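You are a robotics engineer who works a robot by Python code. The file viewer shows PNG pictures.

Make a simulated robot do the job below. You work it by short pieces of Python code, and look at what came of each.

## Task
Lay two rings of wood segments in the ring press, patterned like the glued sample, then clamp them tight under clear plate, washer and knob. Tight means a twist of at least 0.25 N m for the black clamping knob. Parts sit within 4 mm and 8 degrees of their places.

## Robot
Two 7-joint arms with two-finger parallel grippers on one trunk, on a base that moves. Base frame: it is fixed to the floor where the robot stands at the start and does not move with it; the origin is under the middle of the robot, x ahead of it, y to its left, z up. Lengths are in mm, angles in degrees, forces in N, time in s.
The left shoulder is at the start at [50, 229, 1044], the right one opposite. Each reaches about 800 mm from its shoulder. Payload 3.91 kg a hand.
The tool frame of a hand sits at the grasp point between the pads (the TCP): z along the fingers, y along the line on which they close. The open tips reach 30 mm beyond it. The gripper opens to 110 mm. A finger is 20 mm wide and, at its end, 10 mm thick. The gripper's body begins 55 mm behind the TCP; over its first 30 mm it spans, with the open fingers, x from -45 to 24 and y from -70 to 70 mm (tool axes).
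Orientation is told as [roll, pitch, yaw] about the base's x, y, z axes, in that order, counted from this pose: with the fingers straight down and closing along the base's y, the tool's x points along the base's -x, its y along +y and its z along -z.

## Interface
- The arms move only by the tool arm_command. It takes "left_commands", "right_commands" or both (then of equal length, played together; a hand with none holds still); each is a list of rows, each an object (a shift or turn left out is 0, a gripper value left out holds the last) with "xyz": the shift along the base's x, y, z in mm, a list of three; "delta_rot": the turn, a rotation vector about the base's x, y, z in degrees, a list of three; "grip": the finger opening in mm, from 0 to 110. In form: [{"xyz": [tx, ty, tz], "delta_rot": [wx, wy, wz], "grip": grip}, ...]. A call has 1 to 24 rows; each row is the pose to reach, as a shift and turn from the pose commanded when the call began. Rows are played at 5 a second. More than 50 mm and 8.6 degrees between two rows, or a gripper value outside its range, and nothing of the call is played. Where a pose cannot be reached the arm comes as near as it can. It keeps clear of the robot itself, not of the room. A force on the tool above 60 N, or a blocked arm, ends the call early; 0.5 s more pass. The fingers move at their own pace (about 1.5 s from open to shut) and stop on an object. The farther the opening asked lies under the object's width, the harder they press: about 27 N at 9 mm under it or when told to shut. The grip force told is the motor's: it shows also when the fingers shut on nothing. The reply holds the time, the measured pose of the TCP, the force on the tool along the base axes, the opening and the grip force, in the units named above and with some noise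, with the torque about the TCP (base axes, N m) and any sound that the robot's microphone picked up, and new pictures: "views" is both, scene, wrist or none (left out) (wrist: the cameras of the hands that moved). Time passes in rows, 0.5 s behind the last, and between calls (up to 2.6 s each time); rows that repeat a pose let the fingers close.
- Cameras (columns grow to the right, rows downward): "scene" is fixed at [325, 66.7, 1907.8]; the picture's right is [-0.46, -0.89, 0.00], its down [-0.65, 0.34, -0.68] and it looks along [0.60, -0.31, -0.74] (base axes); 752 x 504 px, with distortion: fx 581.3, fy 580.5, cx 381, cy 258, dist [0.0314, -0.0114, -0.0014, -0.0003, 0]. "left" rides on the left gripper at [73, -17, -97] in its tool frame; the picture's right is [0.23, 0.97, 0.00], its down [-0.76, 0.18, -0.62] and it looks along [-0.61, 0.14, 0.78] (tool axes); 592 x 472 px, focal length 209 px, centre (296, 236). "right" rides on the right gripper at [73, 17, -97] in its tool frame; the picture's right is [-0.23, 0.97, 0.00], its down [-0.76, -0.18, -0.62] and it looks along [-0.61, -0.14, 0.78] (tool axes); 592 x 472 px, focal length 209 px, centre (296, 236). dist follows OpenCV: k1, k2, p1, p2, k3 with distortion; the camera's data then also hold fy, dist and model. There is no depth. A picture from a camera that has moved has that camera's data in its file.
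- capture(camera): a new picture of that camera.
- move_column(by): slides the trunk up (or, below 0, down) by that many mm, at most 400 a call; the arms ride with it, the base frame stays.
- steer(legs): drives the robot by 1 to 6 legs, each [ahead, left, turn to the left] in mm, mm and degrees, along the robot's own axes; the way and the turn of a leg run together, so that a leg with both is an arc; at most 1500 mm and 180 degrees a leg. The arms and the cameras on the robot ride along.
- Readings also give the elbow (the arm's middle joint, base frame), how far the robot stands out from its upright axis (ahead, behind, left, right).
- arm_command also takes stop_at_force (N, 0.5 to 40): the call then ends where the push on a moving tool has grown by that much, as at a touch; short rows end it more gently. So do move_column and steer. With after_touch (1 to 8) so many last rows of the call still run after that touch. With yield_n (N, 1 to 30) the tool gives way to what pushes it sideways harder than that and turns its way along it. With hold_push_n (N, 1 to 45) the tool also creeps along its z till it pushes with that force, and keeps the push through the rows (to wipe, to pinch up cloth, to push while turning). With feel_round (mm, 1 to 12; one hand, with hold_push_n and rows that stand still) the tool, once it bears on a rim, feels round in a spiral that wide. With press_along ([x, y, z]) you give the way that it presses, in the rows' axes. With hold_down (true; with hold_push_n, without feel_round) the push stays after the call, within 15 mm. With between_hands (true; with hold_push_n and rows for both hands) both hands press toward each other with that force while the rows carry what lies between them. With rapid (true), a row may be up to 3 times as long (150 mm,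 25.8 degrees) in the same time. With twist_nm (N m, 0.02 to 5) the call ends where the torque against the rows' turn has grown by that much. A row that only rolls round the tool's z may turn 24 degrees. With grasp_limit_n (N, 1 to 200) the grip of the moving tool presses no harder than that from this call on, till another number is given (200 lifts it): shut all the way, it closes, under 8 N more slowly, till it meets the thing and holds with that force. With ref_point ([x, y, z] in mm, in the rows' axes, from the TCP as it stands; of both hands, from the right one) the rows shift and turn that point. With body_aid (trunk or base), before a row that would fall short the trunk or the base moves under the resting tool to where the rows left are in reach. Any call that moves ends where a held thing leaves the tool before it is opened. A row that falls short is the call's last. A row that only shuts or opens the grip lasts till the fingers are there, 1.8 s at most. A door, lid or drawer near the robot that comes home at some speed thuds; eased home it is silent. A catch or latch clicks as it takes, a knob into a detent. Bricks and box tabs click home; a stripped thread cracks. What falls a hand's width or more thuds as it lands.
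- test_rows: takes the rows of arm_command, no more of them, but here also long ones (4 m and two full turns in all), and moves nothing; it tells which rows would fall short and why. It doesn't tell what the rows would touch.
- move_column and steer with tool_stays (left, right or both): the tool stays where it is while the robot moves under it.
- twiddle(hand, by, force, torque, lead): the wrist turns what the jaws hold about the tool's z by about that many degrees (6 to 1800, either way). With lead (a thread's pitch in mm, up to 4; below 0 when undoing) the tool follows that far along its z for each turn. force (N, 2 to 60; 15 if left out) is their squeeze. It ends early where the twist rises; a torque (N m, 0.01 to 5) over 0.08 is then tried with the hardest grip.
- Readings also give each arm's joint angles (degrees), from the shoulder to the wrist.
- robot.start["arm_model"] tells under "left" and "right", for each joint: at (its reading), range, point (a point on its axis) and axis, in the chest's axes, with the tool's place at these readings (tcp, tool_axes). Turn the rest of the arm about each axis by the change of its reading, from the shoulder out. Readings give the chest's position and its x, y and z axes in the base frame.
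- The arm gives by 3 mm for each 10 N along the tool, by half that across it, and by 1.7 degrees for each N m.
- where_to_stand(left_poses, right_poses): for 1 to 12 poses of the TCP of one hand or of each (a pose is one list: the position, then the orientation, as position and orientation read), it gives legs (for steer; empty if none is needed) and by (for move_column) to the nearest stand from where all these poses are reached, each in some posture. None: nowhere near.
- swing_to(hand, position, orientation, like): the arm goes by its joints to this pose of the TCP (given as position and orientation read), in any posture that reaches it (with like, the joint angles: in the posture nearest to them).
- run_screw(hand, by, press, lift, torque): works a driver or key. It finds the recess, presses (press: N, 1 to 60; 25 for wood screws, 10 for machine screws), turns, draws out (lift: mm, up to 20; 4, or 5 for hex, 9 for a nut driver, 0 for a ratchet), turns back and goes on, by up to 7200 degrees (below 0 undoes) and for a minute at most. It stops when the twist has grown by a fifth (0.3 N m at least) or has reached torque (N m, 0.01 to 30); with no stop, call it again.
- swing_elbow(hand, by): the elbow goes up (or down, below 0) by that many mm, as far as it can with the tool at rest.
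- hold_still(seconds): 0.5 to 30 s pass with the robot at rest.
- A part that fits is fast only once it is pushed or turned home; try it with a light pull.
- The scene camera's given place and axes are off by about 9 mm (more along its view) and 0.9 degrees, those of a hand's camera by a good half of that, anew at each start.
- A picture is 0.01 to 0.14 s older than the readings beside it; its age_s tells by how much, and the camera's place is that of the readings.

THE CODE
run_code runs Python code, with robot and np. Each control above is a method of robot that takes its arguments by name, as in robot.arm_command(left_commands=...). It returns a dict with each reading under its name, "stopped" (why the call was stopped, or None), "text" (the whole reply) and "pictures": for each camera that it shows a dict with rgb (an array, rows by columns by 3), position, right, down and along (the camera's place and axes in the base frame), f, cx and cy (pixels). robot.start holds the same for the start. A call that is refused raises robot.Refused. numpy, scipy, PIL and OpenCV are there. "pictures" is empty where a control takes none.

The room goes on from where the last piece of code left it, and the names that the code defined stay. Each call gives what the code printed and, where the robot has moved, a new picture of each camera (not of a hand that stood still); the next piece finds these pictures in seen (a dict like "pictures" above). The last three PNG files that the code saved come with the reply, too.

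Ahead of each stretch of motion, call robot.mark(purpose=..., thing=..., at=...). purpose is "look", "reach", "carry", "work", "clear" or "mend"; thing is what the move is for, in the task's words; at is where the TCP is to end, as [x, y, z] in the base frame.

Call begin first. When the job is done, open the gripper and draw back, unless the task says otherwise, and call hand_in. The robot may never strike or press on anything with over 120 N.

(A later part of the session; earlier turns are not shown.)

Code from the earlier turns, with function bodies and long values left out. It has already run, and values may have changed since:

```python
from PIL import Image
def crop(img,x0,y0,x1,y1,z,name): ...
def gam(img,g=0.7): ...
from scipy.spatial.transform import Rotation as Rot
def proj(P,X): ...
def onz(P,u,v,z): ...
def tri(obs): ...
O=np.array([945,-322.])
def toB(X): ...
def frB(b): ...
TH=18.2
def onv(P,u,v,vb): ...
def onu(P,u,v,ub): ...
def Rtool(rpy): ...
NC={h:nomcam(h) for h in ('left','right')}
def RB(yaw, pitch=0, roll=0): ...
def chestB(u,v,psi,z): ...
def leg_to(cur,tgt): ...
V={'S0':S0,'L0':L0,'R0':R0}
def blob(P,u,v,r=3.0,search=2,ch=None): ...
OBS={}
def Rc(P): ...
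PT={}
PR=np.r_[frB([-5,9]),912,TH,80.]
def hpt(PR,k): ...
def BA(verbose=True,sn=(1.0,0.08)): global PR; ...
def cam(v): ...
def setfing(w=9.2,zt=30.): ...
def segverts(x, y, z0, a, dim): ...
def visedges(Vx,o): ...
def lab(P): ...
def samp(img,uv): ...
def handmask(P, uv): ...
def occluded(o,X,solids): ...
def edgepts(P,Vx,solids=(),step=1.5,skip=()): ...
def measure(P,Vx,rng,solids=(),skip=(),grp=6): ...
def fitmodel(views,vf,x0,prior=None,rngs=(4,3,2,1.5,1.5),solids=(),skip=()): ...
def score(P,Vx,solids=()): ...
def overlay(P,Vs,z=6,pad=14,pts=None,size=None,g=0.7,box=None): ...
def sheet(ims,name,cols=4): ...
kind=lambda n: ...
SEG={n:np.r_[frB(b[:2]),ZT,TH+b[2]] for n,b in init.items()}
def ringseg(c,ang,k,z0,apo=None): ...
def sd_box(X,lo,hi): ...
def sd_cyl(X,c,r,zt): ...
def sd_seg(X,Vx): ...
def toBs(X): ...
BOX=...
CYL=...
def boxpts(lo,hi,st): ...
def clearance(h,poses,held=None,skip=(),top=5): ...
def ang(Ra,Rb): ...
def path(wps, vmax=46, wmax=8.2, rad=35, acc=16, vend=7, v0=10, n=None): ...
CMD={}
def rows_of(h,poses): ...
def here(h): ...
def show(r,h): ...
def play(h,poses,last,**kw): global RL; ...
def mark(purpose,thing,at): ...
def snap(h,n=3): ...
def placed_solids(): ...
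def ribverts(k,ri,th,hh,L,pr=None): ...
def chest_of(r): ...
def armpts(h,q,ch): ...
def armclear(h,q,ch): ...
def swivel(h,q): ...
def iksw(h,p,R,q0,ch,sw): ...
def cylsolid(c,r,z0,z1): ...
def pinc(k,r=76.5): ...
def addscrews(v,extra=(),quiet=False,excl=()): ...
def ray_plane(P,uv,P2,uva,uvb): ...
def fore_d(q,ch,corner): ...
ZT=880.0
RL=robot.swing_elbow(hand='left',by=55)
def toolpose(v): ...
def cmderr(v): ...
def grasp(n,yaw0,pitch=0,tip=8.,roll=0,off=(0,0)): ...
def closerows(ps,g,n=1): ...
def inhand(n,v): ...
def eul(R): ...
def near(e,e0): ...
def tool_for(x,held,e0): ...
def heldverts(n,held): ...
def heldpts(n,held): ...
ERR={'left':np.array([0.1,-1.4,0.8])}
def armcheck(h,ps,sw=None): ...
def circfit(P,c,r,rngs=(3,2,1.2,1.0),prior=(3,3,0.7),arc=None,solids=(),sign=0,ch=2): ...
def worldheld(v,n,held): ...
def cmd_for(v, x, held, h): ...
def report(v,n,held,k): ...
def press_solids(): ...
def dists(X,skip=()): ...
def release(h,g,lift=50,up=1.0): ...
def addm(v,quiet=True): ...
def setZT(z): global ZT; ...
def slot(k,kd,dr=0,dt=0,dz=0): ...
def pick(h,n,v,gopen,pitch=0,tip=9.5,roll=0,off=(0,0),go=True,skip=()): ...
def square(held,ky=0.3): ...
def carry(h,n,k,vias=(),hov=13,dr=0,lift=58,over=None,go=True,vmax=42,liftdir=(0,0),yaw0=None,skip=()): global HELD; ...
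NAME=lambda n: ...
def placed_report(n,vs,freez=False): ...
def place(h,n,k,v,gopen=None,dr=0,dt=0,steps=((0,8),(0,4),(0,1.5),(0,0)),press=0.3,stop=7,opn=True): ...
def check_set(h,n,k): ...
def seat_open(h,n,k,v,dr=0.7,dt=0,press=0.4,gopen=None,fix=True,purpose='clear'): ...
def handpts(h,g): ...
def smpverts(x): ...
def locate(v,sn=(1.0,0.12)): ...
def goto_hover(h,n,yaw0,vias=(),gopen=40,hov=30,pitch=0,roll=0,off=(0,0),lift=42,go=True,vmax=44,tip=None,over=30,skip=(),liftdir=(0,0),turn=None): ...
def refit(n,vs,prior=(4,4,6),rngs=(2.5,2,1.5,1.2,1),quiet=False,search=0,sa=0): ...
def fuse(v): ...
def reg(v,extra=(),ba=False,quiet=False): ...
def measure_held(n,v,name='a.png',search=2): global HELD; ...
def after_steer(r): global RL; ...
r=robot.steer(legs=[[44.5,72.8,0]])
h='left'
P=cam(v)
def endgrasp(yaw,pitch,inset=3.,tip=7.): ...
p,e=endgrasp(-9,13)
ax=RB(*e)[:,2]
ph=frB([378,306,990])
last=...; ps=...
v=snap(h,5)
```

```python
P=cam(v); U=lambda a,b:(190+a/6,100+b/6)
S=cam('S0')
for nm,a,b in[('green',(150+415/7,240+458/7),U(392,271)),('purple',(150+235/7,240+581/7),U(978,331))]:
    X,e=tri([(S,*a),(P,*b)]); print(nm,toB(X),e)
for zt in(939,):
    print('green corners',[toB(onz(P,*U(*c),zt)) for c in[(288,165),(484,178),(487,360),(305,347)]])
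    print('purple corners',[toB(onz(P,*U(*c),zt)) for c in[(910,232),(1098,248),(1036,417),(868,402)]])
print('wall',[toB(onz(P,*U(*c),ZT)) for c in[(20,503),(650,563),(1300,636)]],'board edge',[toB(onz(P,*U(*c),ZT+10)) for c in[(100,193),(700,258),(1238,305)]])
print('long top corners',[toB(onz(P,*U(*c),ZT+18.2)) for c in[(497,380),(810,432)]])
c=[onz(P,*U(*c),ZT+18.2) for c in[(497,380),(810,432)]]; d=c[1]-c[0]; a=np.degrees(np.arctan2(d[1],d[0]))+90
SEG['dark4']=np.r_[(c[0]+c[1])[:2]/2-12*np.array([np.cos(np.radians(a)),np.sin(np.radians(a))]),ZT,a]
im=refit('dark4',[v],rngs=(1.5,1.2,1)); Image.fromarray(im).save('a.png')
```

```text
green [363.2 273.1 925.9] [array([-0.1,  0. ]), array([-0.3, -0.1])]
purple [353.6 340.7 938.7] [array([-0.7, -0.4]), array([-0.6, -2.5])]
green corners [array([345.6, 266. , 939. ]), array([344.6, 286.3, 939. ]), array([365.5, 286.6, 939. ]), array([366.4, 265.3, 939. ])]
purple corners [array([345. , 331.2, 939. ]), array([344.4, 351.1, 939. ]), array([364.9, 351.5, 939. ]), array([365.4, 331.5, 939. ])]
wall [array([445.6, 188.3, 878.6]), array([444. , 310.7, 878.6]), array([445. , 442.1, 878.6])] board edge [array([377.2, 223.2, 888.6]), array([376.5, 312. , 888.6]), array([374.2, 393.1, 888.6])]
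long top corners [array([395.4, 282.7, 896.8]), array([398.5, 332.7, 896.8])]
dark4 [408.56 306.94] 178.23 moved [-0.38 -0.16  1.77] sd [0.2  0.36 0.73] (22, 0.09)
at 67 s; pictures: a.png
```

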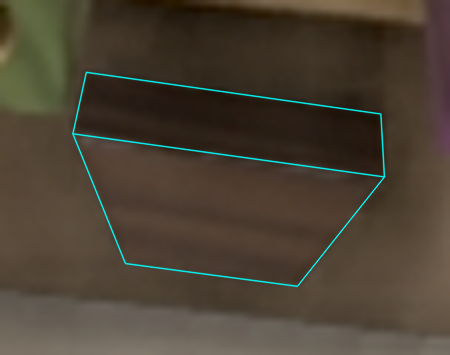

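```python
BOX['wall']=((441,-3000,0),(900,3000,3000)); BOX['board']=((208,-42,800),(377,394,889))
for i,vv in enumerate([341.3,276,210.6,145.8,81,16]): CYL.pop('blank%d'%i); BOX['blank%d'%i]=((344,vv-11,800),(366.5,vv+11,941))
p,e=endgrasp(SEG['dark4'][3]-TH-180,12,inset=3.5,tip=6.5); dp,dr=cmderr(v); p=p-dp; ax=RB(*e)[:,2]
ps,last=path([here(h),(p-ax*40+[0,0,0],e,66,15),(p,e,66)],vmax=22,vend=4)
print(len(ps),e,clearance(h,[(a+dp,b,c) for a,b,c in ps],top=6),armcheck(h,ps))
last[6]=40
r=play(h,closerows(ps,40,2),last,stop_at_force=8)
v=snap(h,5); reg(v)
im=refit('dark4',[v],search=2); Image.fromarray(im).save('a.png'); HELD=inhand('dark4',v); print(HELD[0],Rot.from_matrix(HELD[1]).as_euler('ZYX',degrees=True))
print(armclear(h,RL['left_joint angles'],chest_of(RL)))
```

```text
6 [-1.8 12.   0. ] [('bench', (4.7, 5)), ('dark4', (6.8, 4)), ('blank1', (9.4, 0)), ('wall', (10.8, 5)), ('board', (11.9, 5)), ('blank0', (13.2, 5))] ('arm', {'fore': ('card', 36), 'elbow': ('card', 59), 'upper': ('card', 75)}, 'ikerr', 0, 'q end', array([ 53.,  78., -72.,  71.,  81., -60.,  38.]), 'sw', 78)
t 71.8 stop None B [395.8 306.9 917.8] d [ 1.  -0.   0.4] rpy [  0.  -12.1  -1.9] F [-0.2, 0.5, 0.5] open 49.4 gf 25.7 q [90.1, 77.4, -120.1, 71.0, 92.1, -52.0, 38.6] elbow [ 128.5  447.6 1242.2] chest z 1252.2
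   >> left joints allow a turn about the tool's z of: [210.0, -130.0]
view L29
L29 [] None cmderr [ 0.4  -0.13  0.4 ] [ 0.04 -0.11 -0.1 ]
coarse (np.float64(1.0), np.float64(0.0), np.float64(0.0))
dark4 [408.93 306.69] 178.42 moved [-0.57 -0.12  0.18] sd [0.18 0.16 0.71] (30, 0.07)
[-5.3  0.1 41.2] [ -0.3  12.1 179.9]
{'fore': ('card', 45), 'elbow': ('card', 68), 'upper': ('card', 84)}
at 72 s; pictures: scene, left, a.png
```

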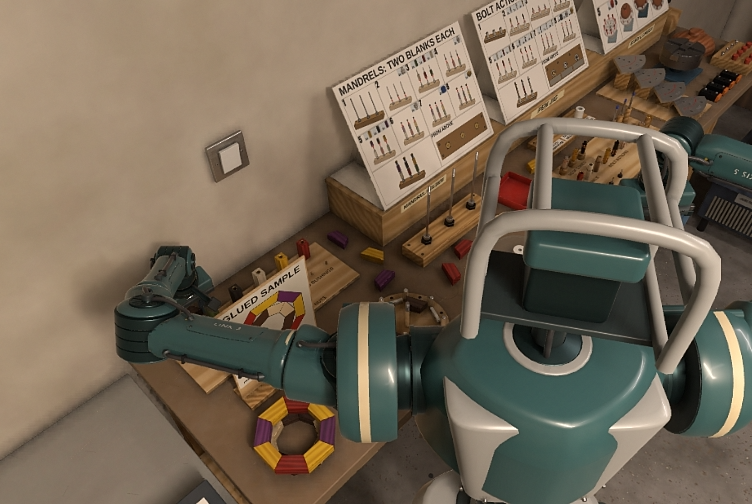

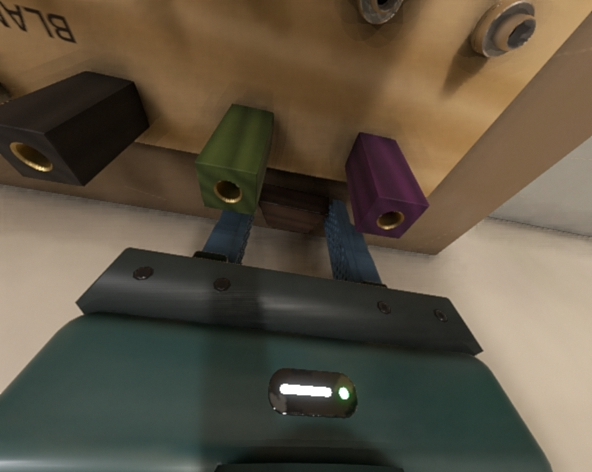

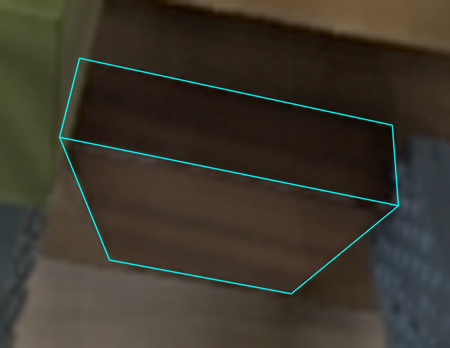

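```python
n='dark4'; p0,e0,g=here(h); SEG.pop(n)
ps,last=path([here(h),(p0+np.r_[frB([-8,0])-O,110],e0,g,40),(frB([350,290,1235]),(-2,12,0),g,70),(frB([110,170,1245]),(0,12,0),g,80),(frB([28,-50,1120]),(5,12,0),g)],vmax=46,acc=12,v0=6)
print(len(ps),clearance(h,ps,heldpts(n,HELD),skip=('bench',)),armcheck(h,ps))
print(robot.test_rows(left_commands=rows_of(h,ps))['text'])
```

```text
23 [('wall', (11.3, 0)), ('blank1', (12.6, 0)), ('board', (13.3, 0)), ('blank0', (14.4, 0)), ('blank2', (40.3, 0))] ('arm', {'fore': ('card', 47), 'elbow': ('card', 72), 'upper': ('card', 87)}, 'ikerr', 0, 'q end', array([ 119.,   27., -112.,  111.,  102.,  -81.,  128.]), 'sw', 65)
every row is in reach
at 72 s; pictures: scene
```

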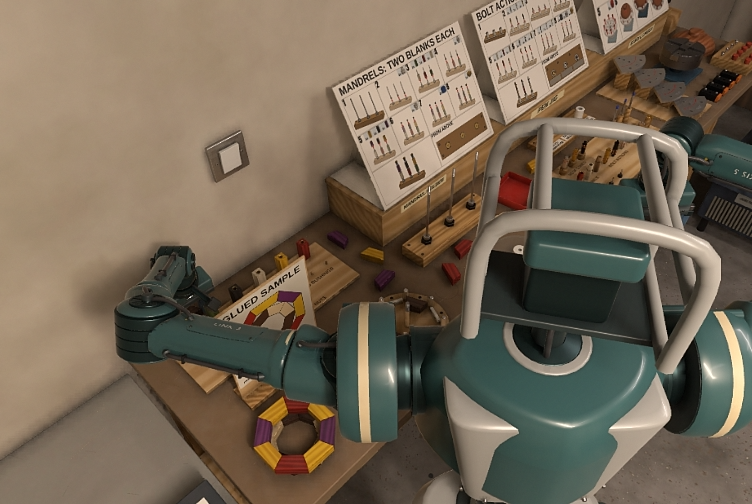

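```python
ps,last=path([here(h),(p0+np.r_[frB([-8,0])-O,110],e0,g,40),(frB([350,290,1235]),e0,g,70),(frB([110,170,1245]),e0,g,80),(frB([28,-50,1120]),e0,g)],vmax=46,acc=12,v0=6)
mark('carry','dark wood segment',frB([20,-128,ZT+40]))
play(h,ps,last); v=snap(h); reg(v,[worldheld(v,n,HELD)])
im=overlay(cam(v),[worldheld(v,n,HELD)],size=500,pad=25); Image.fromarray(im).save('a.png')
chB=chestB(-350,-90,25,1255)
for b,e_ in[((20,-135,918),(68,12,0)),((20,-128,920),(-22,0,0)),((80,-20,938),(67.5,0,0)),((10,160,930),(0,0,0)),((34,0,1000),(0,0,0))]:
    q,er=iksw('left',frB(b),RB(*e_),RL['left_joint angles'],chB,68); print(b,q.round(),er,toB(armpts('left',q,chB)[3]),armclear('left',q,chB))
qr=RL['right_joint angles']; print('right swivel',swivel('right',qr))
for b,e_ in[((90,-413,920),(-103,0,0)),((-10,-480,920),(-200,0,0)),((-35,-561,920),(-70,0,0)),((154,-654,920),(-95,0,0)),((338,-84,920),(3,0,0)),((236,-104,920),(22,0,0)),((168,-65,920),(-81,0,0)),((96,-269,920),(-86,0,0)),((64,-189,920),(-25,0,0)),((-52,-180,920),(-90,0,0)),((-15,-342,930),(-90,0,0)),((-12,-20,938),(-67,0,0)),((34,57,956),(0,0,0))]:
    q,er=iksw('right',frB(b),RB(*e_),[100,60,-120,100,-80,65,-60],chB,65); print(b,e_[0],q.round(),er,toB(armpts('right',q,chB)[3]),armclear('right',q,chB))
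```

```text
t 76.8 stop None B [  27.1  -48.9 1121.1] d [-1.2  0.8  1.1] rpy [ -0.1 -12.   -1.9] F [-0.6, 0.1, -0.3] open 49.4 gf 26.2 q [108.4, 30.2, -100.7, 112.4, 94.0, -89.5, 123.6] elbow [ 143.1  210.5 1336.7] chest z 1254.3
   >> left joints allow a turn about the tool's z of: [290.0, -50.0]
view L30
L30 ['h2', 'h3', 'h4', 'h5', 'h6'] (array([0.57, 0.54, 0.46]), 0.12) cmderr [ 0.02 -0.34 -0.9 ] [-0.08 -0.01 -0.17]
(20, -135, 918) [ 58. -23. -90.  70.  50. -98. 135.] 9.4 [-129.2  111.8 1108. ] {'fore': ('m1', 127), 'elbow': ('card', 213), 'upper': ('card', 231)}
(20, -128, 920) [  83.  -23. -112.   71.   90.  -69.   48.] 0.0 [ -93.6  129.9 1215. ] {'fore': ('m1', 122), 'elbow': ('card', 184), 'upper': ('card', 202)}
(80, -20, 938) [  90.  -12. -116.   70.  100.  -66.  122.] 0.0 [ -95.7  192.7 1247.7] {'fore': ('card', 123), 'elbow': ('card', 196), 'upper': ('card', 214)}
(10, 160, 930) [  93.   21. -119.   97.   90.  -62.   50.] 0.0 [-174.3  350.4 1262. ] {'fore': ('card', 101), 'elbow': ('card', 275), 'upper': ('card', 293)}
(34, 0, 1000) [  99.   -2. -111.   89.  100.  -69.   63.] 0.0 [-111.1  241.1 1295.9] {'fore': ('card', 148), 'elbow': ('card', 231), 'upper': ('card', 249)}
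right swivel 79.12656883936923
(90, -413, 920) -103 [  58.  101.  -92.  116. -100.   57.  -34.] 0.0 [-106.8 -569.5 1274.7] {'fore': ('m3', 37), 'elbow': ('poster', 284), 'upper': ('poster', 302)}
(-10, -480, 920) -200 [  79.  124. -117.  125. -107.   57.   49.] 0.0 [-237.5 -584.9 1276.2] {'fore': ('m3', 155), 'elbow': ('m3', 411), 'upper': ('m2', 350)}
(-35, -561, 920) -70 [  82.  133. -117.  115. -100.   57. -102.] 0.0 [-286.3 -576.4 1274.4] {'fore': ('m3', 223), 'elbow': ('m3', 448), 'upper': ('m2', 350)}
(154, -654, 920) -95 [  98.   99. -128.   62.  -77.   64.  -99.] 0.0 [-104.2 -568.8 1238.3] {'fore': ('poster', 53), 'elbow': ('poster', 281), 'upper': ('m3', 293)}
(338, -84, 920) 3 [  83.   20. -115.   33.  -70.   69. -148.] 0.0 [  96.2 -233.2 1208.5] {'fore': ('poster', -22), 'elbow': ('m1', 66), 'upper': ('m1', 84)}
(236, -104, 920) 22 [  92.   38. -121.   78.  -82.   61. -139.] 0.0 [  98.1 -330.1 1252.4] {'fore': ('poster', -1), 'elbow': ('poster', 79), 'upper': ('poster', 97)}
(168, -65, 920) -81 [  94.   35. -123.   91.  -87.   59.  -20.] 0.0 [ 100.2 -315.3 1262.1] {'fore': ('m1', 54), 'elbow': ('poster', 77), 'upper': ('poster', 95)}
(96, -269, 920) -86 [ 112.   74. -146.  121. -104.   57.  -21.] 0.0 [   4.3 -502.4 1275.8] {'fore': ('m2', 31), 'elbow': ('poster', 173), 'upper': ('poster', 191)}
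(64, -189, 920) -25 [ 102.   59. -136.  124. -106.   57.  -62.] 0.0 [  55.8 -439.3 1276.2] {'fore': ('m1', 59), 'elbow': ('poster', 121), 'upper': ('poster', 139)}
(-52, -180, 920) -90 [  98.   51. -141.  143. -125.   60.   34.] 0.0 [  76.2 -401.4 1267.9] {'fore': ('poster', 131), 'elbow': ('poster', 101), 'upper': ('poster', 119)}
(-15, -342, 930) -90 [  59.  103. -100.  140. -119.   60.  -21.] 0.0 [-121.3 -573.8 1279.2] {'fore': ('m3', 140), 'elbow': ('poster', 298), 'upper': ('poster', 316)}
(-12, -20, 938) -67 [  99.   23. -125.  118.  -98.   58.    7.] 0.0 [  99.9 -249.1 1287.2] {'fore': ('poster', 107), 'elbow': ('poster', 77), 'upper': ('poster', 95)}
(34, 57, 956) 0 [  98.   14. -120.   99.  -86.   61.  -73.] 0.0 [  91.8 -201.5 1288.2] {'fore': ('card', 109), 'elbow': ('poster', 85), 'upper': ('poster', 103)}
at 77 s; pictures: scene, left, a.png
```

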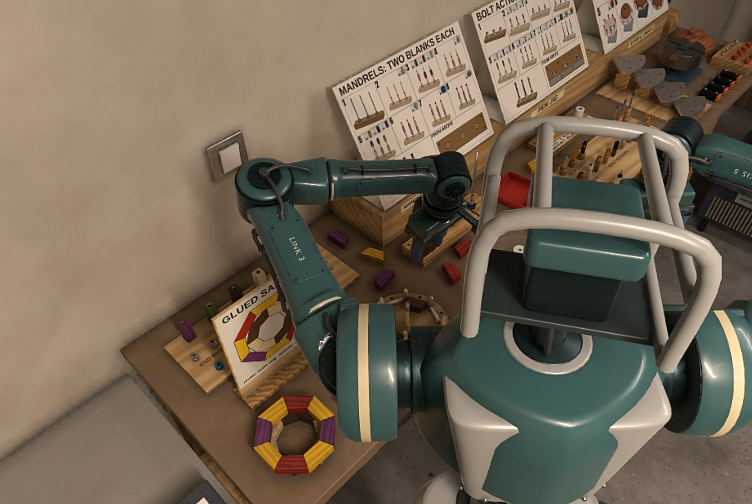

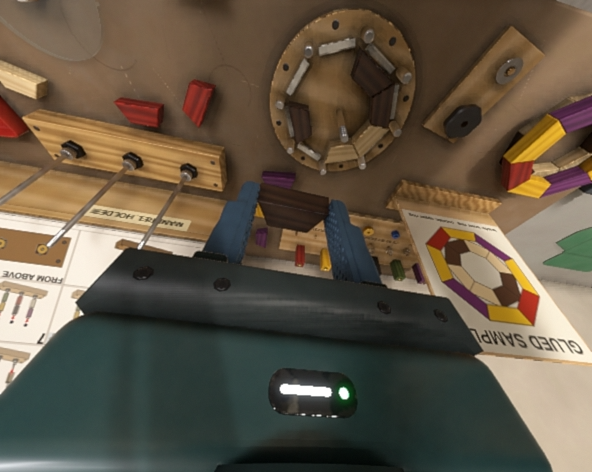

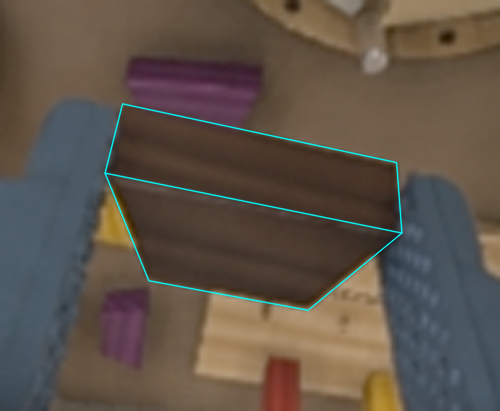

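```python
S=cam('S0')
B0=toB(onz(S,310+293/4,150+385/4,ZT)); top=onu(S,310+292/4,150+262/4,B0[0]); print('box corner',B0,top)
pb=toB(onz(S,310+300/4,150+242/4,top[2])); print('poster bottom',pb,'top',onv(S,331.5,89,pb[1]),'right bottom',toB(onz(S,495,143,top[2])))
P=cam('L30')
for nm,a,b in[('m1 base',(310+467/4,150+348/4),(187.5,174.5)),('m2 base',(310+558/4,150+274/4),(128.5,164.5)),('m3 base',(310+643/4,150+212/4),(66,153))]:
    X,e_=tri([(S,*a),(P,*b)]); print(nm,toB(X),e_)
for t,u_ in[((310+478/4,150+145/4),164),((310+577/4,150+73/4),164),((310+669/4,150+7/4),164)]: print('mandrel top',onu(S,*t,u_))
for m in('yellow1','purple2','light3','yellow4','yellow3'): refit(m,['S0'],search=5)
```

```text
box corner [ 248.4 -147.1  878.6] [ 248.4 -147.8  981.7]
poster bottom [ 257.1 -163.5  981.7] top [ 416.  -163.5 1237.3] right bottom [ 230.  -556.3  981.7]
m1 base [ 161.7 -208.2  925.3] [array([0. , 0.4]), array([-0.3,  0.5])]
m2 base [ 168.9 -301.9  918.2] [array([-0.1,  0.2]), array([-0.4,  0.1])]
m3 base [ 155.5 -369.3  935.3] [array([ 0.6, -0.1]), array([1.4, 0.7])]
mandrel top [ 164.  -209.3 1081.8]
mandrel top [ 164.  -294.2 1082.9]
mandrel top [ 164.  -378.  1083.3]
coarse (np.float64(0.0), np.float64(1.0), np.float64(0.0))
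yellow1 [ 236.22 -103.23] 112.24 moved [-0.07 -0.08  0.62] sd [0.59 0.49 2.05] (12, 0.05)
coarse (np.float64(0.0), np.float64(1.0), np.float64(0.0))
purple2 [339.03 -83.  ] 93.71 moved [0.19 0.9  0.42] sd [0.71 0.42 1.79] (14, 0.05)
coarse (np.float64(2.0), np.float64(-5.0), np.float64(0.0))
light3 [  90.03 -418.35] 166.19 moved [-0.11  0.6  -0.75] sd [0.54 0.75 2.71] (12, 0.04)
coarse (np.float64(3.0), np.float64(-5.0), np.float64(0.0))
yellow4 [ 155.45 -660.4 ] 174.13 moved [ 0.37 -0.46 -0.81] sd [0.74 1.09 2.42] (12, 0.04)
coarse (np.float64(1.0), np.float64(-5.0), np.float64(0.0))
yellow3 [ -35.22 -568.26] 201.91 moved [ 0.47 -1.36  1.37] sd [0.81 1.   2.2 ] (10, 0.07)
at 77 s; pictures: none, as the robot has not moved
```

```python
for i,vv in zip((1,2,3),(-209.5,-294.5,-379.5)): CYL['m%d'%i]=((164,vv),5,1085)
BOX['box']=((246,-1500,800),(445,-145,984)); BOX['mbase']=((124,-432,800),(205,-156,911)); BOX.pop('poster',None)
def sd_poster(B):
    q=np.c_[(243+(B[:,2]-982)*0.6-B[:,0])/1.166,B[:,1]+158,B[:,2]-1265,975-B[:,2]]
    return np.linalg.norm(np.maximum(q,0),axis=1)+np.minimum(q.max(1),0)
_d1=dists
def dists(X,skip=()):
    D=_d1(X,skip); D['poster']=sd_poster(toBs(X)).min(); return D
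def armclear(h,q,ch):
    W=armpts(h,q,ch); out={}; t=np.linspace(0,1,25)[:,None]
    for nm,X,r in[('fore',W[3]+t*(W[5]-W[3]),38),('elbow',W[3:4],68),('upper',W[1]+t*(W[3]-W[1]),50)]:
        B=toBs(X); d={n:sd_box(B,*BOX[n]).min()-r for n in('card','wall','box')}; d.update({n:sd_cyl(B,*CYL[n]).min()-r for n in('m1','m2','m3')}); d['poster']=sd_poster(B).min()-r
        n=min(d,key=d.get); out[nm]=(n,round(float(d[n])))
    return out
def quick(h,b,ch,sw=70):
    # elbow geometry only
    S_=ch[0]+ch[1]@[50,229*(1 if h=='left' else -1),0]; Wr=frB([b[0],b[1],b[2]+190]); a=Wr-S_; D=np.linalg.norm(a)
    if D>600 or D<215: return 'X%d'%D
    a/=D; x=(310.6**2-300.6**2+D*D)/(2*D); r_=np.sqrt(310.6**2-x*x); up=np.array([0,0,1.])-a*a[2]; up/=np.linalg.norm(up); side=np.cross(up,a)*(1 if h=='left' else -1)
    E=S_+a*x+r_*(np.cos(np.radians(sw))*up+np.sin(np.radians(sw))*side)
    q2=np.degrees(np.arcsin((ch[1].T@(E-S_))[1]*(1 if h=='left' else -1)/310.6))
    if q2<-17: return 'q2'
    B=toBs(E+np.linspace(0,1,25)[:,None]*(Wr-E)); d=min([sd_box(B,*BOX['card']).min(),sd_poster(B).min()]+[sd_cyl(B,*CYL[n]).min() for n in('m1','m2','m3')])-38
    return '%d'%min(d,99)
TG={'l3':(90,-418,920),'l4':(-10,-480,920),'y3':(-35,-568,920),'y4':(155,-660,920),'p2':(339,-83,920),'y1':(236,-103,920),'p1':(168,-65,920),'r2':(96,-269,920),'r1':(64,-189,920),'y2':(-52,-180,920),'pl':(-15,-342,930),'s7':(80,-20,938),'sL':(34,57,956),'sR':(34,-59,956),'sF':(75,40,956),'knob':(10,160,935),'wash':(-44,171,925),'set':(-60,-95,918)}
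print(' '*18+' '.join('%5s'%k for k in TG))
for psi,vB in[(0,-150),(0,-100),(10,-150),(10,-100),(15,-100),(20,-100),(20,-60),(25,-90),(25,-50),(30,-60)]:
    ch=chestB(-345,vB,psi,1255)
    for hh in('right','left'): print('%3d %5d %-7s '%(psi,vB,hh)+' '.join('%5s'%quick(hh,b,ch) for b in TG.values()))
```

```text
l3    l4    y3    y4    p2    y1    p1    r2    r1    y2    pl    s7    sL    sR    sF  knob  wash   set
  0  -150 right      44    99    99    99  X714  X615    62    34    62    99    99    q2    q2    99    q2  X632  X620    99
  0  -150 left     X645  X643  X712  X877  X670    52    81    34    62    99    q2    95    99    99    81    99    99    99
  0  -100 right      44    99    99    99  X695    34    62    34    62    99    99    99    q2    99    q2    q2    q2    99
  0  -100 left     X684  X687  X757  X919  X684    52    74    q2    62    99    q2    87    99    99    75    99    99    99
 10  -150 right      44    99    99    99  X674    30    53    34    62    99    99    99    q2    99    92  X604    q2    99
 10  -150 left     X674  X667  X732  X903  X709  X618    99    q2    62    99    q2    99    99    99    85    99    99    99
 10  -100 right      44    99    99    99  X655    32    55    34    62    99    99    99    99    99    92    q2    q2    99
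 10  -100 left     X712  X710  X777  X944  X723  X635    99  X608    q2    q2    q2    99    99    99    81    99    99    99
 15  -100 right      44    99    99    99  X635    34    52    34    62    99    99    99    99    99    92    q2    q2    99
 15  -100 left     X724  X719  X785  X955  X742  X653    q2  X622    q2    q2  X600    99    99    99    84    99    99    99
 20  -100 right      44    99    99    99  X615    35    51    34    62    99    99    99    99    99    92    99    q2    99
 20  -100 left     X735  X728  X792  X964  X760  X671    q2  X636    q2    q2  X611    99    99    99    87    99    99    99
 20   -60 right      44    99    99    99  X603    37    53    34    62    99    99    99    99    99    92    97    99    99
 20   -60 left     X766  X762  X827  X998  X773  X686  X611  X662    q2    q2  X642    99    99    99    85    99    99    q2
 25   -90 right      44    99    99    99    17    38    51    34    62    99    99    99    99    99    92    96    99    99
 25   -90 left     X753  X743  X806  X981  X781  X692  X617  X655    q2    q2  X628    99    99    99    89    99    99    q2
 25   -50 right      44    99    99    99    17    38    53    34    62    99    99    99    99    99    92    93    99    99
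 25   -50 left     X783  X777  X842 X1014  X793  X707  X631  X681  X606    q2  X659    q2    99    q2    87    99    99    q2
 30   -60 right      44    99    99    99    13    40    52    34    62  X205    99    99    99    99    92    90    99    99
 30   -60 left     X784  X774  X837 X1012  X807  X719  X643  X685  X612    q2  X659    q2    99    q2    90    99    99    q2
at 77 s; pictures: none, as the robot has not moved
```

```python
h='left'; n='dark4'; ERR[h]=np.array([0,-0.3,-0.3])
xs=np.r_[frB([18,-128]),ZT,TH+178.4+16]
p0,e0,g=here(h)
pt,et=cmd_for('L30',xs+[0,0,-0.2,0],HELD,h)
ps,last=path([here(h),(pt+[0,0,75],et,g,50),(pt+[0,0,12],et,g)],vmax=44,vend=10)
ps+=[(pt+[0,0,z],RB(*et),g) for z in(6,2.5,0.5,0)]; last=np.r_[pt,et,g]
print(len(ps),et,clearance(h,ps+[(pt,RB(*et),64)],heldpts(n,HELD),skip=('bench',)),armcheck(h,ps))
for sw in(70,80,90):
    q,er=iksw(h,pt,RB(*et),RL['left_joint angles'],chest_of(RL),sw); print(sw,q.round(),toB(armpts(h,q,chest_of(RL))[3]),armclear(h,q,chest_of(RL)))
print(swivel(h,RL['left_joint angles']))
```

```text
12 [14.3 12.1  0.1] [('press', (-2.1, 12)), ('red1', (12.0, 12)), ('pins', (19.9, 12)), ('dark1', (26.7, 12)), ('yellow2', (38.8, 11))] ('arm', {'fore': ('card', 61), 'elbow': ('card', 31), 'upper': ('card', 49)}, 'ikerr', 0, 'q end', array([  85.,    9., -111.,   85.,   78.,  -77.,  139.]), 'sw', 76)
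70 [  89.    8. -117.   85.   83.  -72.  140.] [  92.4   95.8 1239.4] {'fore': ('card', 81), 'elbow': ('card', 51), 'upper': ('card', 69)}
80 [  83.   10. -108.   85.   76.  -79.  139.] [  98.4  107.7 1208.8] {'fore': ('card', 50), 'elbow': ('card', 20), 'upper': ('card', 38)}
90 [  76.   12. -100.   85.   69.  -86.  136.] [  98.7  118.6 1177.3] {'fore': ('card', 27), 'elbow': ('card', -3), 'upper': ('card', 15)}
76.28192815777194
at 77 s; pictures: none, as the robot has not moved
```

```python
res=[]; ch=chest_of(RL)
for u_ in(-10,0,10,20):
  for v_ in(-140,-150,-160,-200,-220,-240):
    for dy in(10,25):
        xs=np.r_[frB([u_,v_]),ZT,TH+178.4+dy]; pt,et=tool_for(xs,HELD,e0)
        c1=clearance(h,[(pt,RB(*et),62)],heldpts(n,HELD),skip=('bench',),top=1)[0]
        c2=clearance(h,[(np.r_[xs[:2],ZT+41],RB(178.4+dy-270),40)],skip=('bench',),top=1)[0]
        res.append((min(c1[1][0],c2[1][0]),u_,v_,dy,c1,c2))
for r_ in sorted(res,key=lambda t:-t[0])[:8]:
    xs=np.r_[frB(r_[1:3]),ZT,TH+178.4+r_[3]]; pt,et=tool_for(xs,HELD,e0); q,er=iksw(h,pt,RB(*et),RL['left_joint angles'],ch,82)
    print(r_,q.round(),er,armclear(h,q,ch))
```

```text
(27.2, 20, -240, 10, ('red1', (29.7, 0)), ('red1', (27.2, 0))) [  79.  -11. -105.   46.   80.  -78.  114.] 0.0 {'fore': ('card', 144), 'elbow': ('card', 114), 'upper': ('card', 131)}
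(23.1, 10, -240, 10, ('yellow2', (23.1, 0)), ('yellow2', (24.4, 0))) [  79.  -11. -106.   47.   80.  -78.  116.] 0.0 {'fore': ('card', 146), 'elbow': ('card', 116), 'upper': ('card', 133)}
(22.9, 20, -240, 25, ('yellow2', (23.6, 0)), ('red1', (22.9, 0))) [  78.  -14. -105.   38.   82.  -80.  124.] 0.0 {'fore': ('m1', 149), 'elbow': ('card', 134), 'upper': ('card', 150)}
(14.4, 10, -240, 25, ('yellow2', (14.4, 0)), ('red1', (28.1, 0))) [  78.  -15. -106.   39.   82.  -80.  125.] 0.0 {'fore': ('m1', 157), 'elbow': ('card', 136), 'upper': ('card', 151)}
(14.1, 10, -140, 25, ('red1', (14.1, 0)), ('yellow2', (16.8, 0))) [  81.    7. -106.   80.   77.  -81.  145.] 0.0 {'fore': ('card', 60), 'elbow': ('card', 30), 'upper': ('card', 48)}
(13.7, 10, -150, 25, ('red1', (13.8, 0)), ('red1', (13.7, 0))) [  81.    5. -106.   77.   77.  -81.  143.] 0.0 {'fore': ('card', 67), 'elbow': ('card', 37), 'upper': ('card', 55)}
(13.6, 10, -220, 10, ('yellow2', (23.0, 0)), ('red1', (13.6, 0))) [  80.   -6. -106.   57.   78.  -78.  120.] 0.0 {'fore': ('card', 122), 'elbow': ('card', 92), 'upper': ('card', 110)}
(13.3, 0, -240, 10, ('yellow2', (13.3, 0)), ('yellow2', (22.0, 0))) [  79.  -12. -106.   48.   80.  -78.  117.] 0.0 {'fore': ('card', 149), 'elbow': ('card', 119), 'upper': ('card', 136)}
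at 77 s; pictures: none, as the robot has not moved
```

```python
xs=np.r_[frB([10,-146]),ZT,TH+178.4+25]
pt,et=cmd_for('L30',xs+[0,0,-0.2,0],HELD,h); pt=pt+[0,0,-0.5]
ps,last=path([here(h),(pt+[0,0,75],et,g,50),(pt+[0,0,9],et,g)],vmax=44,vend=8)
print(len(ps),et,clearance(h,ps,heldpts(n,HELD),skip=('bench',)),armcheck(h,ps))
mark('carry','dark wood segment',pt)
play(h,ps,last); v=snap(h); reg(v,[worldheld(v,n,HELD)]); print(armclear(h,RL['left_joint angles'],chest_of(RL)))
pt,et=cmd_for(v,xs+[0,0,-0.5,0],HELD,h)
ps=[(pt+[0,0,z],RB(*et),g) for z in(5,2,0.5,0)]
r=play(h,ps,np.r_[pt,et,g],stop_at_force=6)
```

```text
9 [23.3 12.1  0.1] [('red1', (16.7, 7)), ('yellow2', (24.2, 8)), ('press', (30.2, 8)), ('pins', (46.4, 6)), ('dark1', (47.4, 8))] ('arm', {'fore': ('card', 80), 'elbow': ('card', 50), 'upper': ('card', 68)}, 'ikerr', 0, 'q end', array([  85.,    5., -110.,   79.,   82.,  -79.,  145.]), 'sw', 76)
t 79.0 stop None B [  -2.4 -149.4  927.5] d [-0.4  1.7  0.5] rpy [  0.2 -12.2  23. ] F [-0.1, -0.5, -0.2] open 49.4 gf 25.6 q [87.6, 4.8, -112.7, 79.7, 84.4, -77.0, 145.4] elbow [  82.3   81.5 1230.4] chest z 1250.2
   >> left joints allow a turn about the tool's z of: [310.0, -30.0]
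view L31
L31 ['h4', 'h6'] (array([0.44, 0.44, 0.42]), 0.07) cmderr [ 0.26 -0.14 -0.01] [ 0.13  0.   -0.16]
{'fore': ('card', 86), 'elbow': ('card', 56), 'upper': ('card', 74)}
t 80.5 stop stopped in row 4 (left hand): the force on the tool changed by as much as was asked; the commanded pose now lies on the row's line, as far along as the tool got B [  -2.7 -150.4  918.8] d [-0.1  0.9  1.5] rpy [  0.2 -12.2  23. ] F [-0.6, -0.2, 0.5] open 49.4 gf 25.0 q [86.5, 4.5, -113.1, 78.8, 83.6, -76.4, 145.3] elbow [  81.4   82.2 1222.9] chest z 1250.1
   >> left joints allow a turn about the tool's z of: [310.0, -30.0]
   >> stopped in row 4 (left hand): the force on the tool changed by as much as was asked; the commanded pose now lies on the row's line, as far along as the tool got
at 81 s; pictures: scene, left
```

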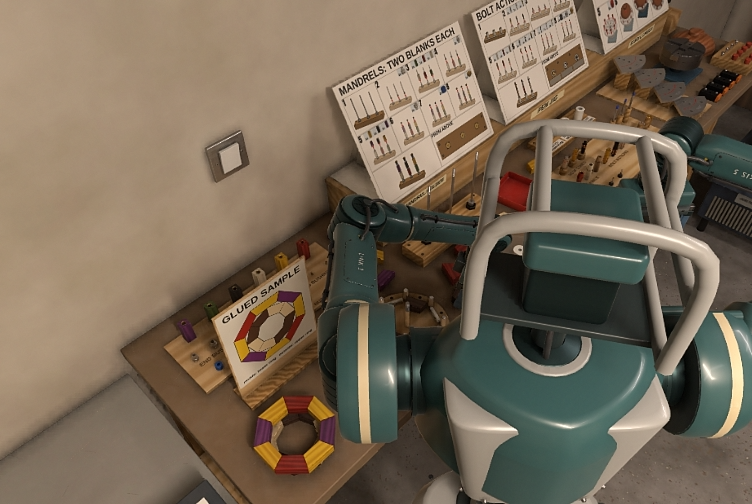

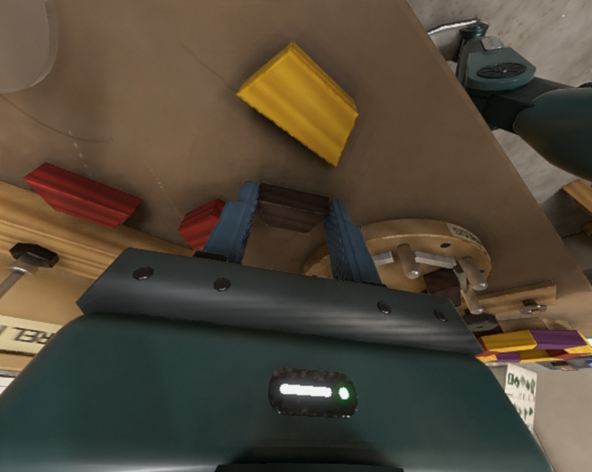

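```python
CMD[h]['p']=CMD[h]['p']+[0,0,1.0]
p0,e0,g=here(h); SEG[n]=xs.copy()
mark('clear','dark wood segment',p0)
play(h,[(p0,RB(*e0),62)],np.r_[p0,e0,62]); v=snap(h); reg(v); refit(n,[v])
p,e=grasp(n,-66,0,11); p=p-cmderr(v)[0]; ERR[h]=cmderr(v)[0]
ps,last=path([here(h),(p0+[0,0,26],e0,62,10),(p+[0,0,30],e,62)],vmax=44,vend=14,v0=12)
ps=[(a,b,62 if i<5 else 40) for i,(a,b,c) in enumerate(ps)]; last[6]=40
print(len(ps),e,clearance(h,ps),armcheck(h,ps))
```

```text
t 81.1 stop None B [  -2.7 -150.3  918.8] d [-0.1  1.   0.5] rpy [  0.2 -12.2  23. ] F [-0.2, 0.2, -0.3] open 62.5 gf 0.0 q [86.5, 4.5, -113.1, 78.8, 83.6, -76.4, 145.3] elbow [  81.4   82.2 1222.9] chest z 1250.1
   >> left joints allow a turn about the tool's z of: [310.0, -30.0]
view L32
L32 ['h4'] (array([0.42, 0.91, 0.65]), 0.02) cmderr [-0.48 -1.06 -0.01] [ 0.13  0.   -0.2 ]
dark4 [   9.44 -146.27] 203.14 moved [-0.45 -0.43 -0.26] sd [0.14 0.14 0.38] (30, 0.04)
14 [-66.9   0.    0. ] [('dark4', (5.2, 0)), ('red1', (14.7, 0)), ('bench', (18.0, 0)), ('press', (22.7, 0)), ('yellow2', (25.8, 0))] ('arm', {'fore': ('card', 70), 'elbow': ('card', 40), 'upper': ('card', 58)}, 'ikerr', 0, 'q end', array([  90.,   13., -111.,   84.,   93.,  -69.,   48.]), 'sw', 74)
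at 81 s; pictures: scene, left
```

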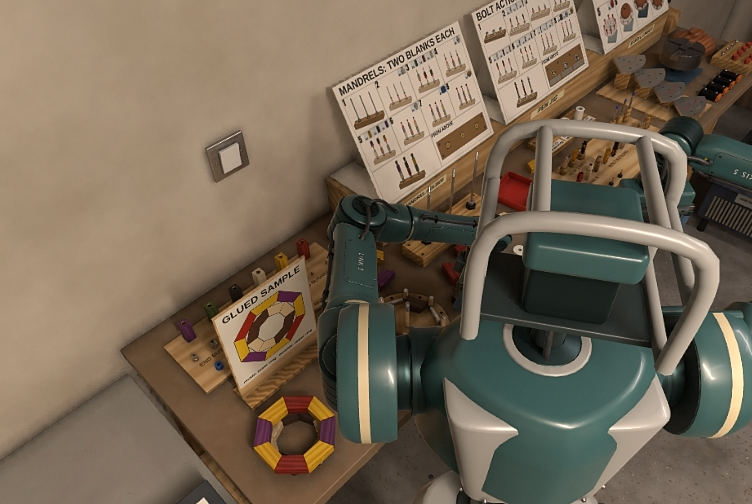

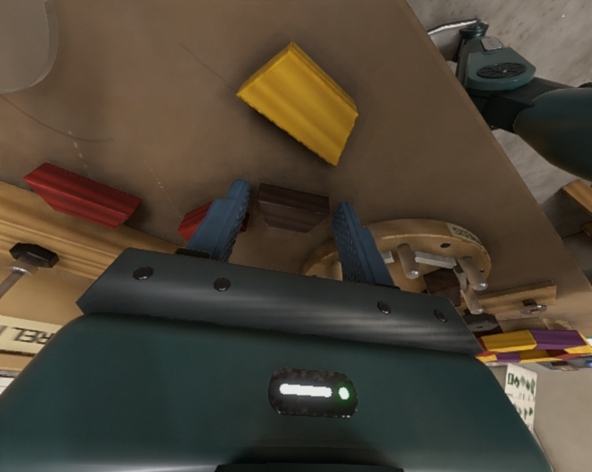

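```python
mark('reach','dark wood segment',p)
play(h,ps,last); v=snap(h); reg(v); refit(n,[v])
v=pick(h,n,v,38,tip=11); measure_held(n,v)
print(armclear(h,RL['left_joint angles'],chest_of(RL)))
```

```text
t 84.4 stop None B [  10.3 -146.1  949.8] d [ 0.3 -0.7  0.2] rpy [ -0.2   0.  -66.8] F [0.0, -0.9, 0.2] open 40.3 gf 0.0 q [88.4, 13.9, -108.2, 83.7, 90.6, -71.2, 48.1] elbow [ 113.3  118.5 1233.6] chest z 1249.6
   >> left joints allow a turn about the tool's z of: [220.0, -120.0]
view L33
L33 ['h5', 'h6', 'h7'] (array([0.31, 0.33, 0.42]), 0.18) cmderr [ 0.38  0.01 -0.63] [-0.06  0.22  0.25]
dark4 [   9.29 -145.93] 203.0 moved [-0.24  0.27 -0.14] sd [0.14 0.15 0.51] (23, 0.1)
4 [('dark4', (7.0, 3)), ('bench', (8.7, 3)), ('red1', (16.6, 2)), ('yellow2', (17.0, 3)), ('press', (34.0, 1))] ('arm', {'fore': ('card', 48), 'elbow': ('card', 18), 'upper': ('card', 36)}, 'ikerr', 0, 'q end', array([  85.,   13., -110.,   82.,   88.,  -69.,   48.]), 'sw', 77)
t 86.3 stop None B [   8.9 -145.8  919.3] d [-0.   0.  -0.7] rpy [ -0.2   0.1 -67.3] F [0.3, 0.4, 0.4] open 23.0 gf 27.0 q [86.4, 12.6, -110.8, 81.8, 89.6, -68.0, 47.6] elbow [ 106.6  117.2 1222.1] chest z 1247.9
   >> left joints allow a turn about the tool's z of: [220.0, -120.0]
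view L34
L34 ['h5', 'h6', 'h7'] (array([0.24, 0.24, 0.37]), 0.03) cmderr [-0.33  0.18 -1.22] [-0.13  0.15  0.03]
coarse (np.float64(0.0), np.float64(0.0), np.float64(0.0))
dark4 [   8.87 -146.13] 202.64 moved [ 0.04  0.01 -0.36] sd [0.17 0.31 0.75] (21, 0.08)
held [-0.61  0.09 40.1 ] rot [ -89.86   -0.2  -180.  ]
{'fore': ('card', 51), 'elbow': ('card', 21), 'upper': ('card', 39)}
at 86 s; pictures: scene, left, a.png
```

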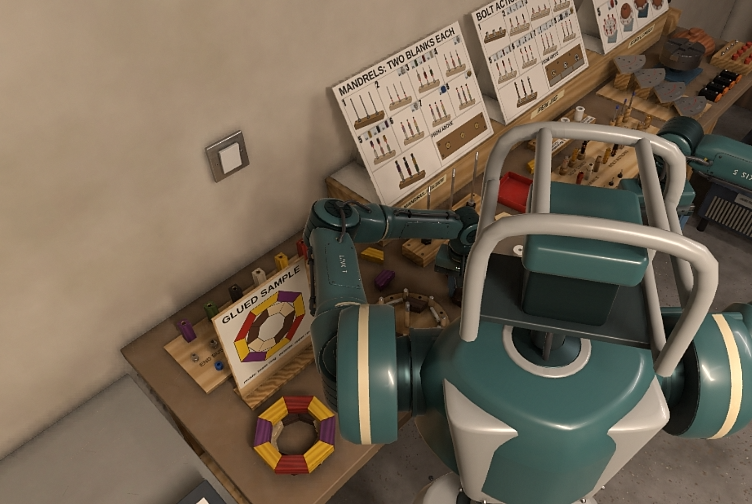

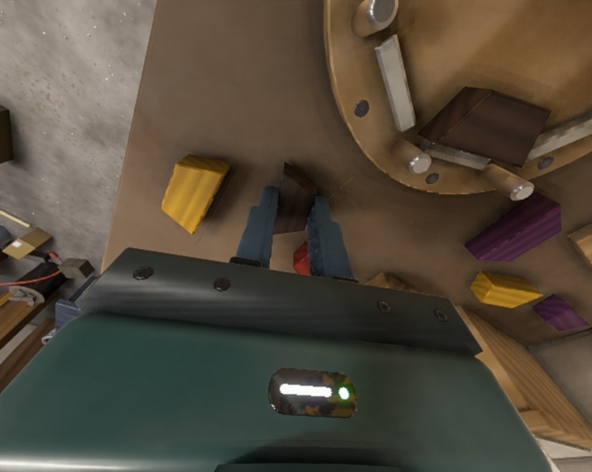

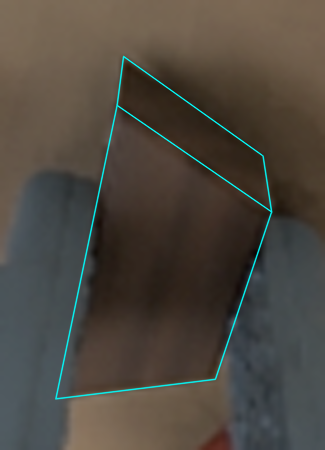

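```python
p0,e0,g=here(h); SEG.pop(n)
ps,last=path([here(h),(p0+[0,0,55],e0,g,25),(frB([-43,-155,1035]),(-38,0,0),g)],vmax=40,vend=14)
print(len(ps),clearance(h,ps,heldpts(n,HELD),skip=('bench',)),armcheck(h,ps))
mark('carry','dark wood segment',slot(7,'lo')[:3]+[0,0,40])
r=play(h,ps,last)
cur=np.r_[r['chest position'][:2],np.degrees(np.arctan2(r['chest axes'][0][1],r['chest axes'][0][0]))]
lg=leg_to(cur,np.r_[frB([-345,-85]),TH+25]); print(cur,lg)
r=robot.steer(legs=[lg]); print(r['text']); after_steer(r)
```

```text
7 [('red1', (17.4, 0)), ('yellow2', (28.1, 0)), ('press', (37.7, 0)), ('pins', (46.4, 0)), ('dark1', (52.2, 0))] ('arm', {'fore': ('card', 55), 'elbow': ('card', 25), 'upper': ('card', 43)}, 'ikerr', 0, 'q end', array([  98.,    9., -104.,   89.,   98.,  -78.,   84.]), 'sw', 75)
t 88.1 stop None B [ -44.7 -155.5 1035.9] d [-1.5 -1.   0.9] rpy [  0.1  -0.1 -37.9] F [0.0, -0.1, -0.6] open 23.0 gf 26.7 q [97.0, 9.8, -103.1, 89.0, 97.2, -78.3, 84.7] elbow [  98.4  106.7 1282.7] chest z 1251.5
   >> left joints allow a turn about the tool's z of: [250.0, -90.0]
[ 568.8 -267.5  -26.8] [42.08298614517597, -267.5453795654512, 69.97004414680288]
t: 91.8
left_position: [976.7, -222.0, 1036.2]
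left_orientation: [0.0, -0.1, 50.5]
left_ft_force: [0.0, 0.0, 0.0]
left_torque: [0.01, 0.0, 0.0]
left_opening: 23.0
left_gripper_force: 27.4
left_joint angles: [96.9, 9.9, -103.2, 89.0, 97.2, -78.3, 84.6]
left_elbow: [720.5, -78.1, 1283.0]
right_position: [1103.6, -443.3, 1175.8]
right_orientation: [0.0, 0.0, 43.7]
right_ft_force: [-0.6, -0.4, -0.1]
right_torque: [0.01, 0.0, -0.01]
right_opening: 110.4
right_gripper_force: 0.1
right_joint angles: [132.1, 61.0, -117.2, 117.6, -68.1, 90.6, -128.1]
right_elbow: [1114.4, -741.9, 1356.2]
trunk travel left (down, up): [-471.0, 32.0]
robot x, y, heading: [647.0, -513.3, 43.7]
stands out: [486.0, 295.0, 323.0, 561.0]
chest position: [644.7, -511.1, 1250.8]
chest axes: [[0.7234, 0.6905, -0.0002], [-0.6905, 0.7234, 0.0], [0.0002, 0.0001, 1.0]]
left [  61.7   84.4 1035.1] [32.3  0.1 -0. ] [-1.   1.1  2.2]
right [ 113.1 -165.2 1176.7] [25.5 -0.  -0. ] [-0.8  0.5 -1.8]
robot [-344.3  -85.8 1250.8] 25.467026633529667 None
at 92 s; pictures: scene, right, left
```

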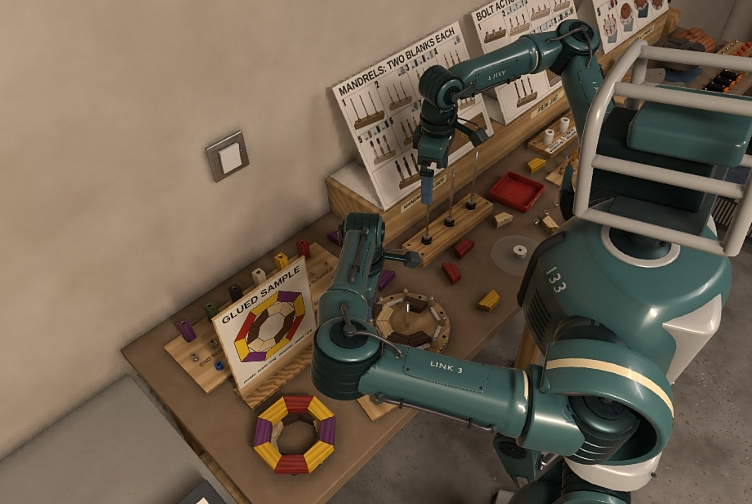

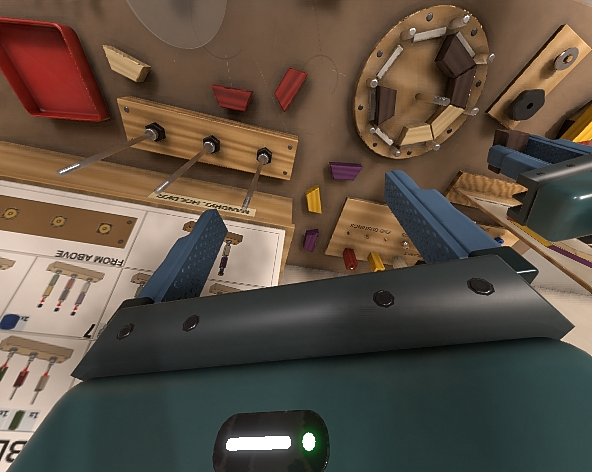

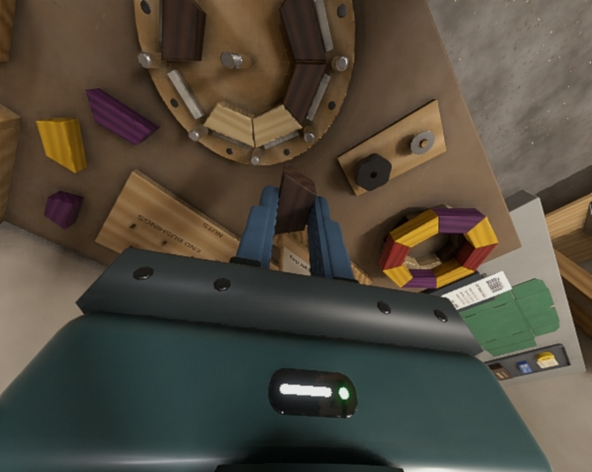

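```python
CMD['right']['g']=110.
vr=snap('right'); vl=snap('left'); reg(vl,[worldheld(vl,'dark4',HELD)]); ERR['left']=cmderr(vl)[0]
def addblobs(v,names,r=2.6,sig=0.25):
    P=cam(v); sol=placed_solids()+press_solids()
    for nm in names:
        X=PT[nm] if nm in PT else hpt(PR,int(nm[1])); uv=proj(P,X)
        if handmask(P,uv)[0] or occluded(P['position'],X[None]+[0,0,0.5],sol)[0]: continue
        b=blob(P,*uv[0],r)
        if b is not None and b[1]>0.3: OBS[(v,nm)]=(b[0],sig); print(v,nm,(b[0]-uv[0]).round(1),round(b[1],2),end='; ')
addblobs(vr,['h%d'%k for k in range(8)]+['m1','m2','m3'],r=3); addblobs('R2',['h4','h5','h6','m1','m2','hub'],r=3); print()
BA(1)
print({k:(proj(cam(k[0]),PT[k[1]] if k[1] in PT else hpt(PR,int(k[1][1])))[0]-o[0]).round(1).tolist() for k,o in OBS.items() if k[0] in(vr,'R2')})
ERR['right']=cmderr(vr)[0]; print(ERR, toB(PT['m3']))
i1=refit('light3',[vr],search=4); i2=refit('red2',[vr]); refit('red1',[vr]); refit('purple1',[vl,vr]); refit('yellow1',[vl,vr],search=3); i3=refit('purple2',[vl,vr],search=4)
sheet([i1,i2,i3],'a.png',3)
crop(gam(V['R2']['rgb']),295,235,405,290,12,'b.png')
```

```text
view R3
view L35
L35 ['h0', 'h1', 'h2', 'h3', 'h6', 'h7'] (array([0.48, 0.44, 0.26]), 0.29) cmderr [-0.71 -1.03 -1.29] [-0.06  0.05  0.03]
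R3 h0 [-1.5  1.9] 0.89; R3 h1 [-1.4  1.9] 0.9; R3 h2 [-1.8  2.5] 0.85; R3 h3 [-0.3  2.6] 0.65; R3 h4 [-0.  3.] 0.62; R3 h5 [-2.   3.3] 0.81; R3 h6 [-1.5  2.2] 0.86; R3 h7 [-1.4  1.9] 0.85; R3 m1 [-1.5  2. ] 0.61; R3 m2 [-1.3  1.6] 0.72; R3 m3 [-2.   3.6] 0.64; R2 h4 [ 1.6 -0.5] 0.85; R2 h5 [0.  1.1] 0.87; R2 h6 [0.1 0.7] 0.84; R2 m1 [0.5 0.4] 0.67; R2 m2 [0.7 0.3] 0.72; R2 hub [-2.6  0.7] 0.64; 
scene [-3.19 -4.07 -1.05  0.64 -0.87  0.43] +- [3.65 3.8  2.64 0.16 0.16 0.12]
left [ 1.49  1.78 -3.76 -0.34  0.18 -0.23] +- [0.24 0.3  0.5  0.04 0.05 0.06]
right [-1.08  0.52  7.14  0.1  -0.25 -0.34] +- [0.38 0.45 0.56 0.14 0.1  0.09]
press [ 977.19 -311.95  896.02   18.27   83.  ] [ 33.72  -0.5  896.02] +- [0.26 0.25 0.59 0.08 0.12] cost 117.5
{('R3', 'h0'): [0.2, 0.1], ('R3', 'h1'): [-0.1, 0.4], ('R3', 'h2'): [0.4, 0.0], ('R3', 'h3'): [-1.1, 0.1], ('R3', 'h4'): [-1.4, -0.3], ('R3', 'h5'): [0.5, -0.8], ('R3', 'h6'): [0.1, 0.0], ('R3', 'h7'): [0.0, 0.2], ('R3', 'm1'): [0.2, -0.1], ('R3', 'm2'): [0.2, 0.1], ('R3', 'm3'): [-0.0, -0.1], ('R2', 'h4'): [-0.5, 0.4], ('R2', 'h5'): [0.5, -0.8], ('R2', 'h6'): [0.4, -0.2], ('R2', 'm1'): [-0.2, 0.1], ('R2', 'm2'): [-0.3, 0.2], ('R2', 'hub'): [0.2, -0.0]}
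{'left': array([-0.7, -1. , -1.3]), 'right': array([-3.4, -0.3, -0.1])} [ 142.  -418.1  911.5]
coarse (np.float64(-1.0), np.float64(1.0), np.float64(0.0))
light3 [  89.74 -417.46] 166.22 moved [ 0.44 -0.24  0.03] sd [0.16 0.33 0.66] (21, 0.14)
red2 [  96.69 -269.98] 183.8 moved [ 0.43 -0.67  0.07] sd [0.19 0.36 0.72] (16, 0.09)
red1 [  63.77 -188.89] 65.65 moved [-0.78  0.08  0.25] sd [0.29 0.25 0.8 ] (15, 0.1)
purple1 [167.93 -64.18] 188.73 moved [-1.4   0.36 -0.09] sd [0.14 0.11 0.43] (45, 0.18)
coarse (np.float64(2.0), np.float64(1.0), np.float64(0.0))
yellow1 [ 238.36 -103.8 ] 111.67 moved [ 0.21 -0.87 -0.57] sd [0.21 0.16 0.48] (35, 0.24)
coarse (np.float64(3.0), np.float64(1.0), np.float64(0.0))
purple2 [341.73 -83.96] 92.08 moved [-0.13 -1.07 -1.63] sd [0.28 0.14 0.51] (28, 0.1)
at 92 s; pictures: a.png, b.png
```

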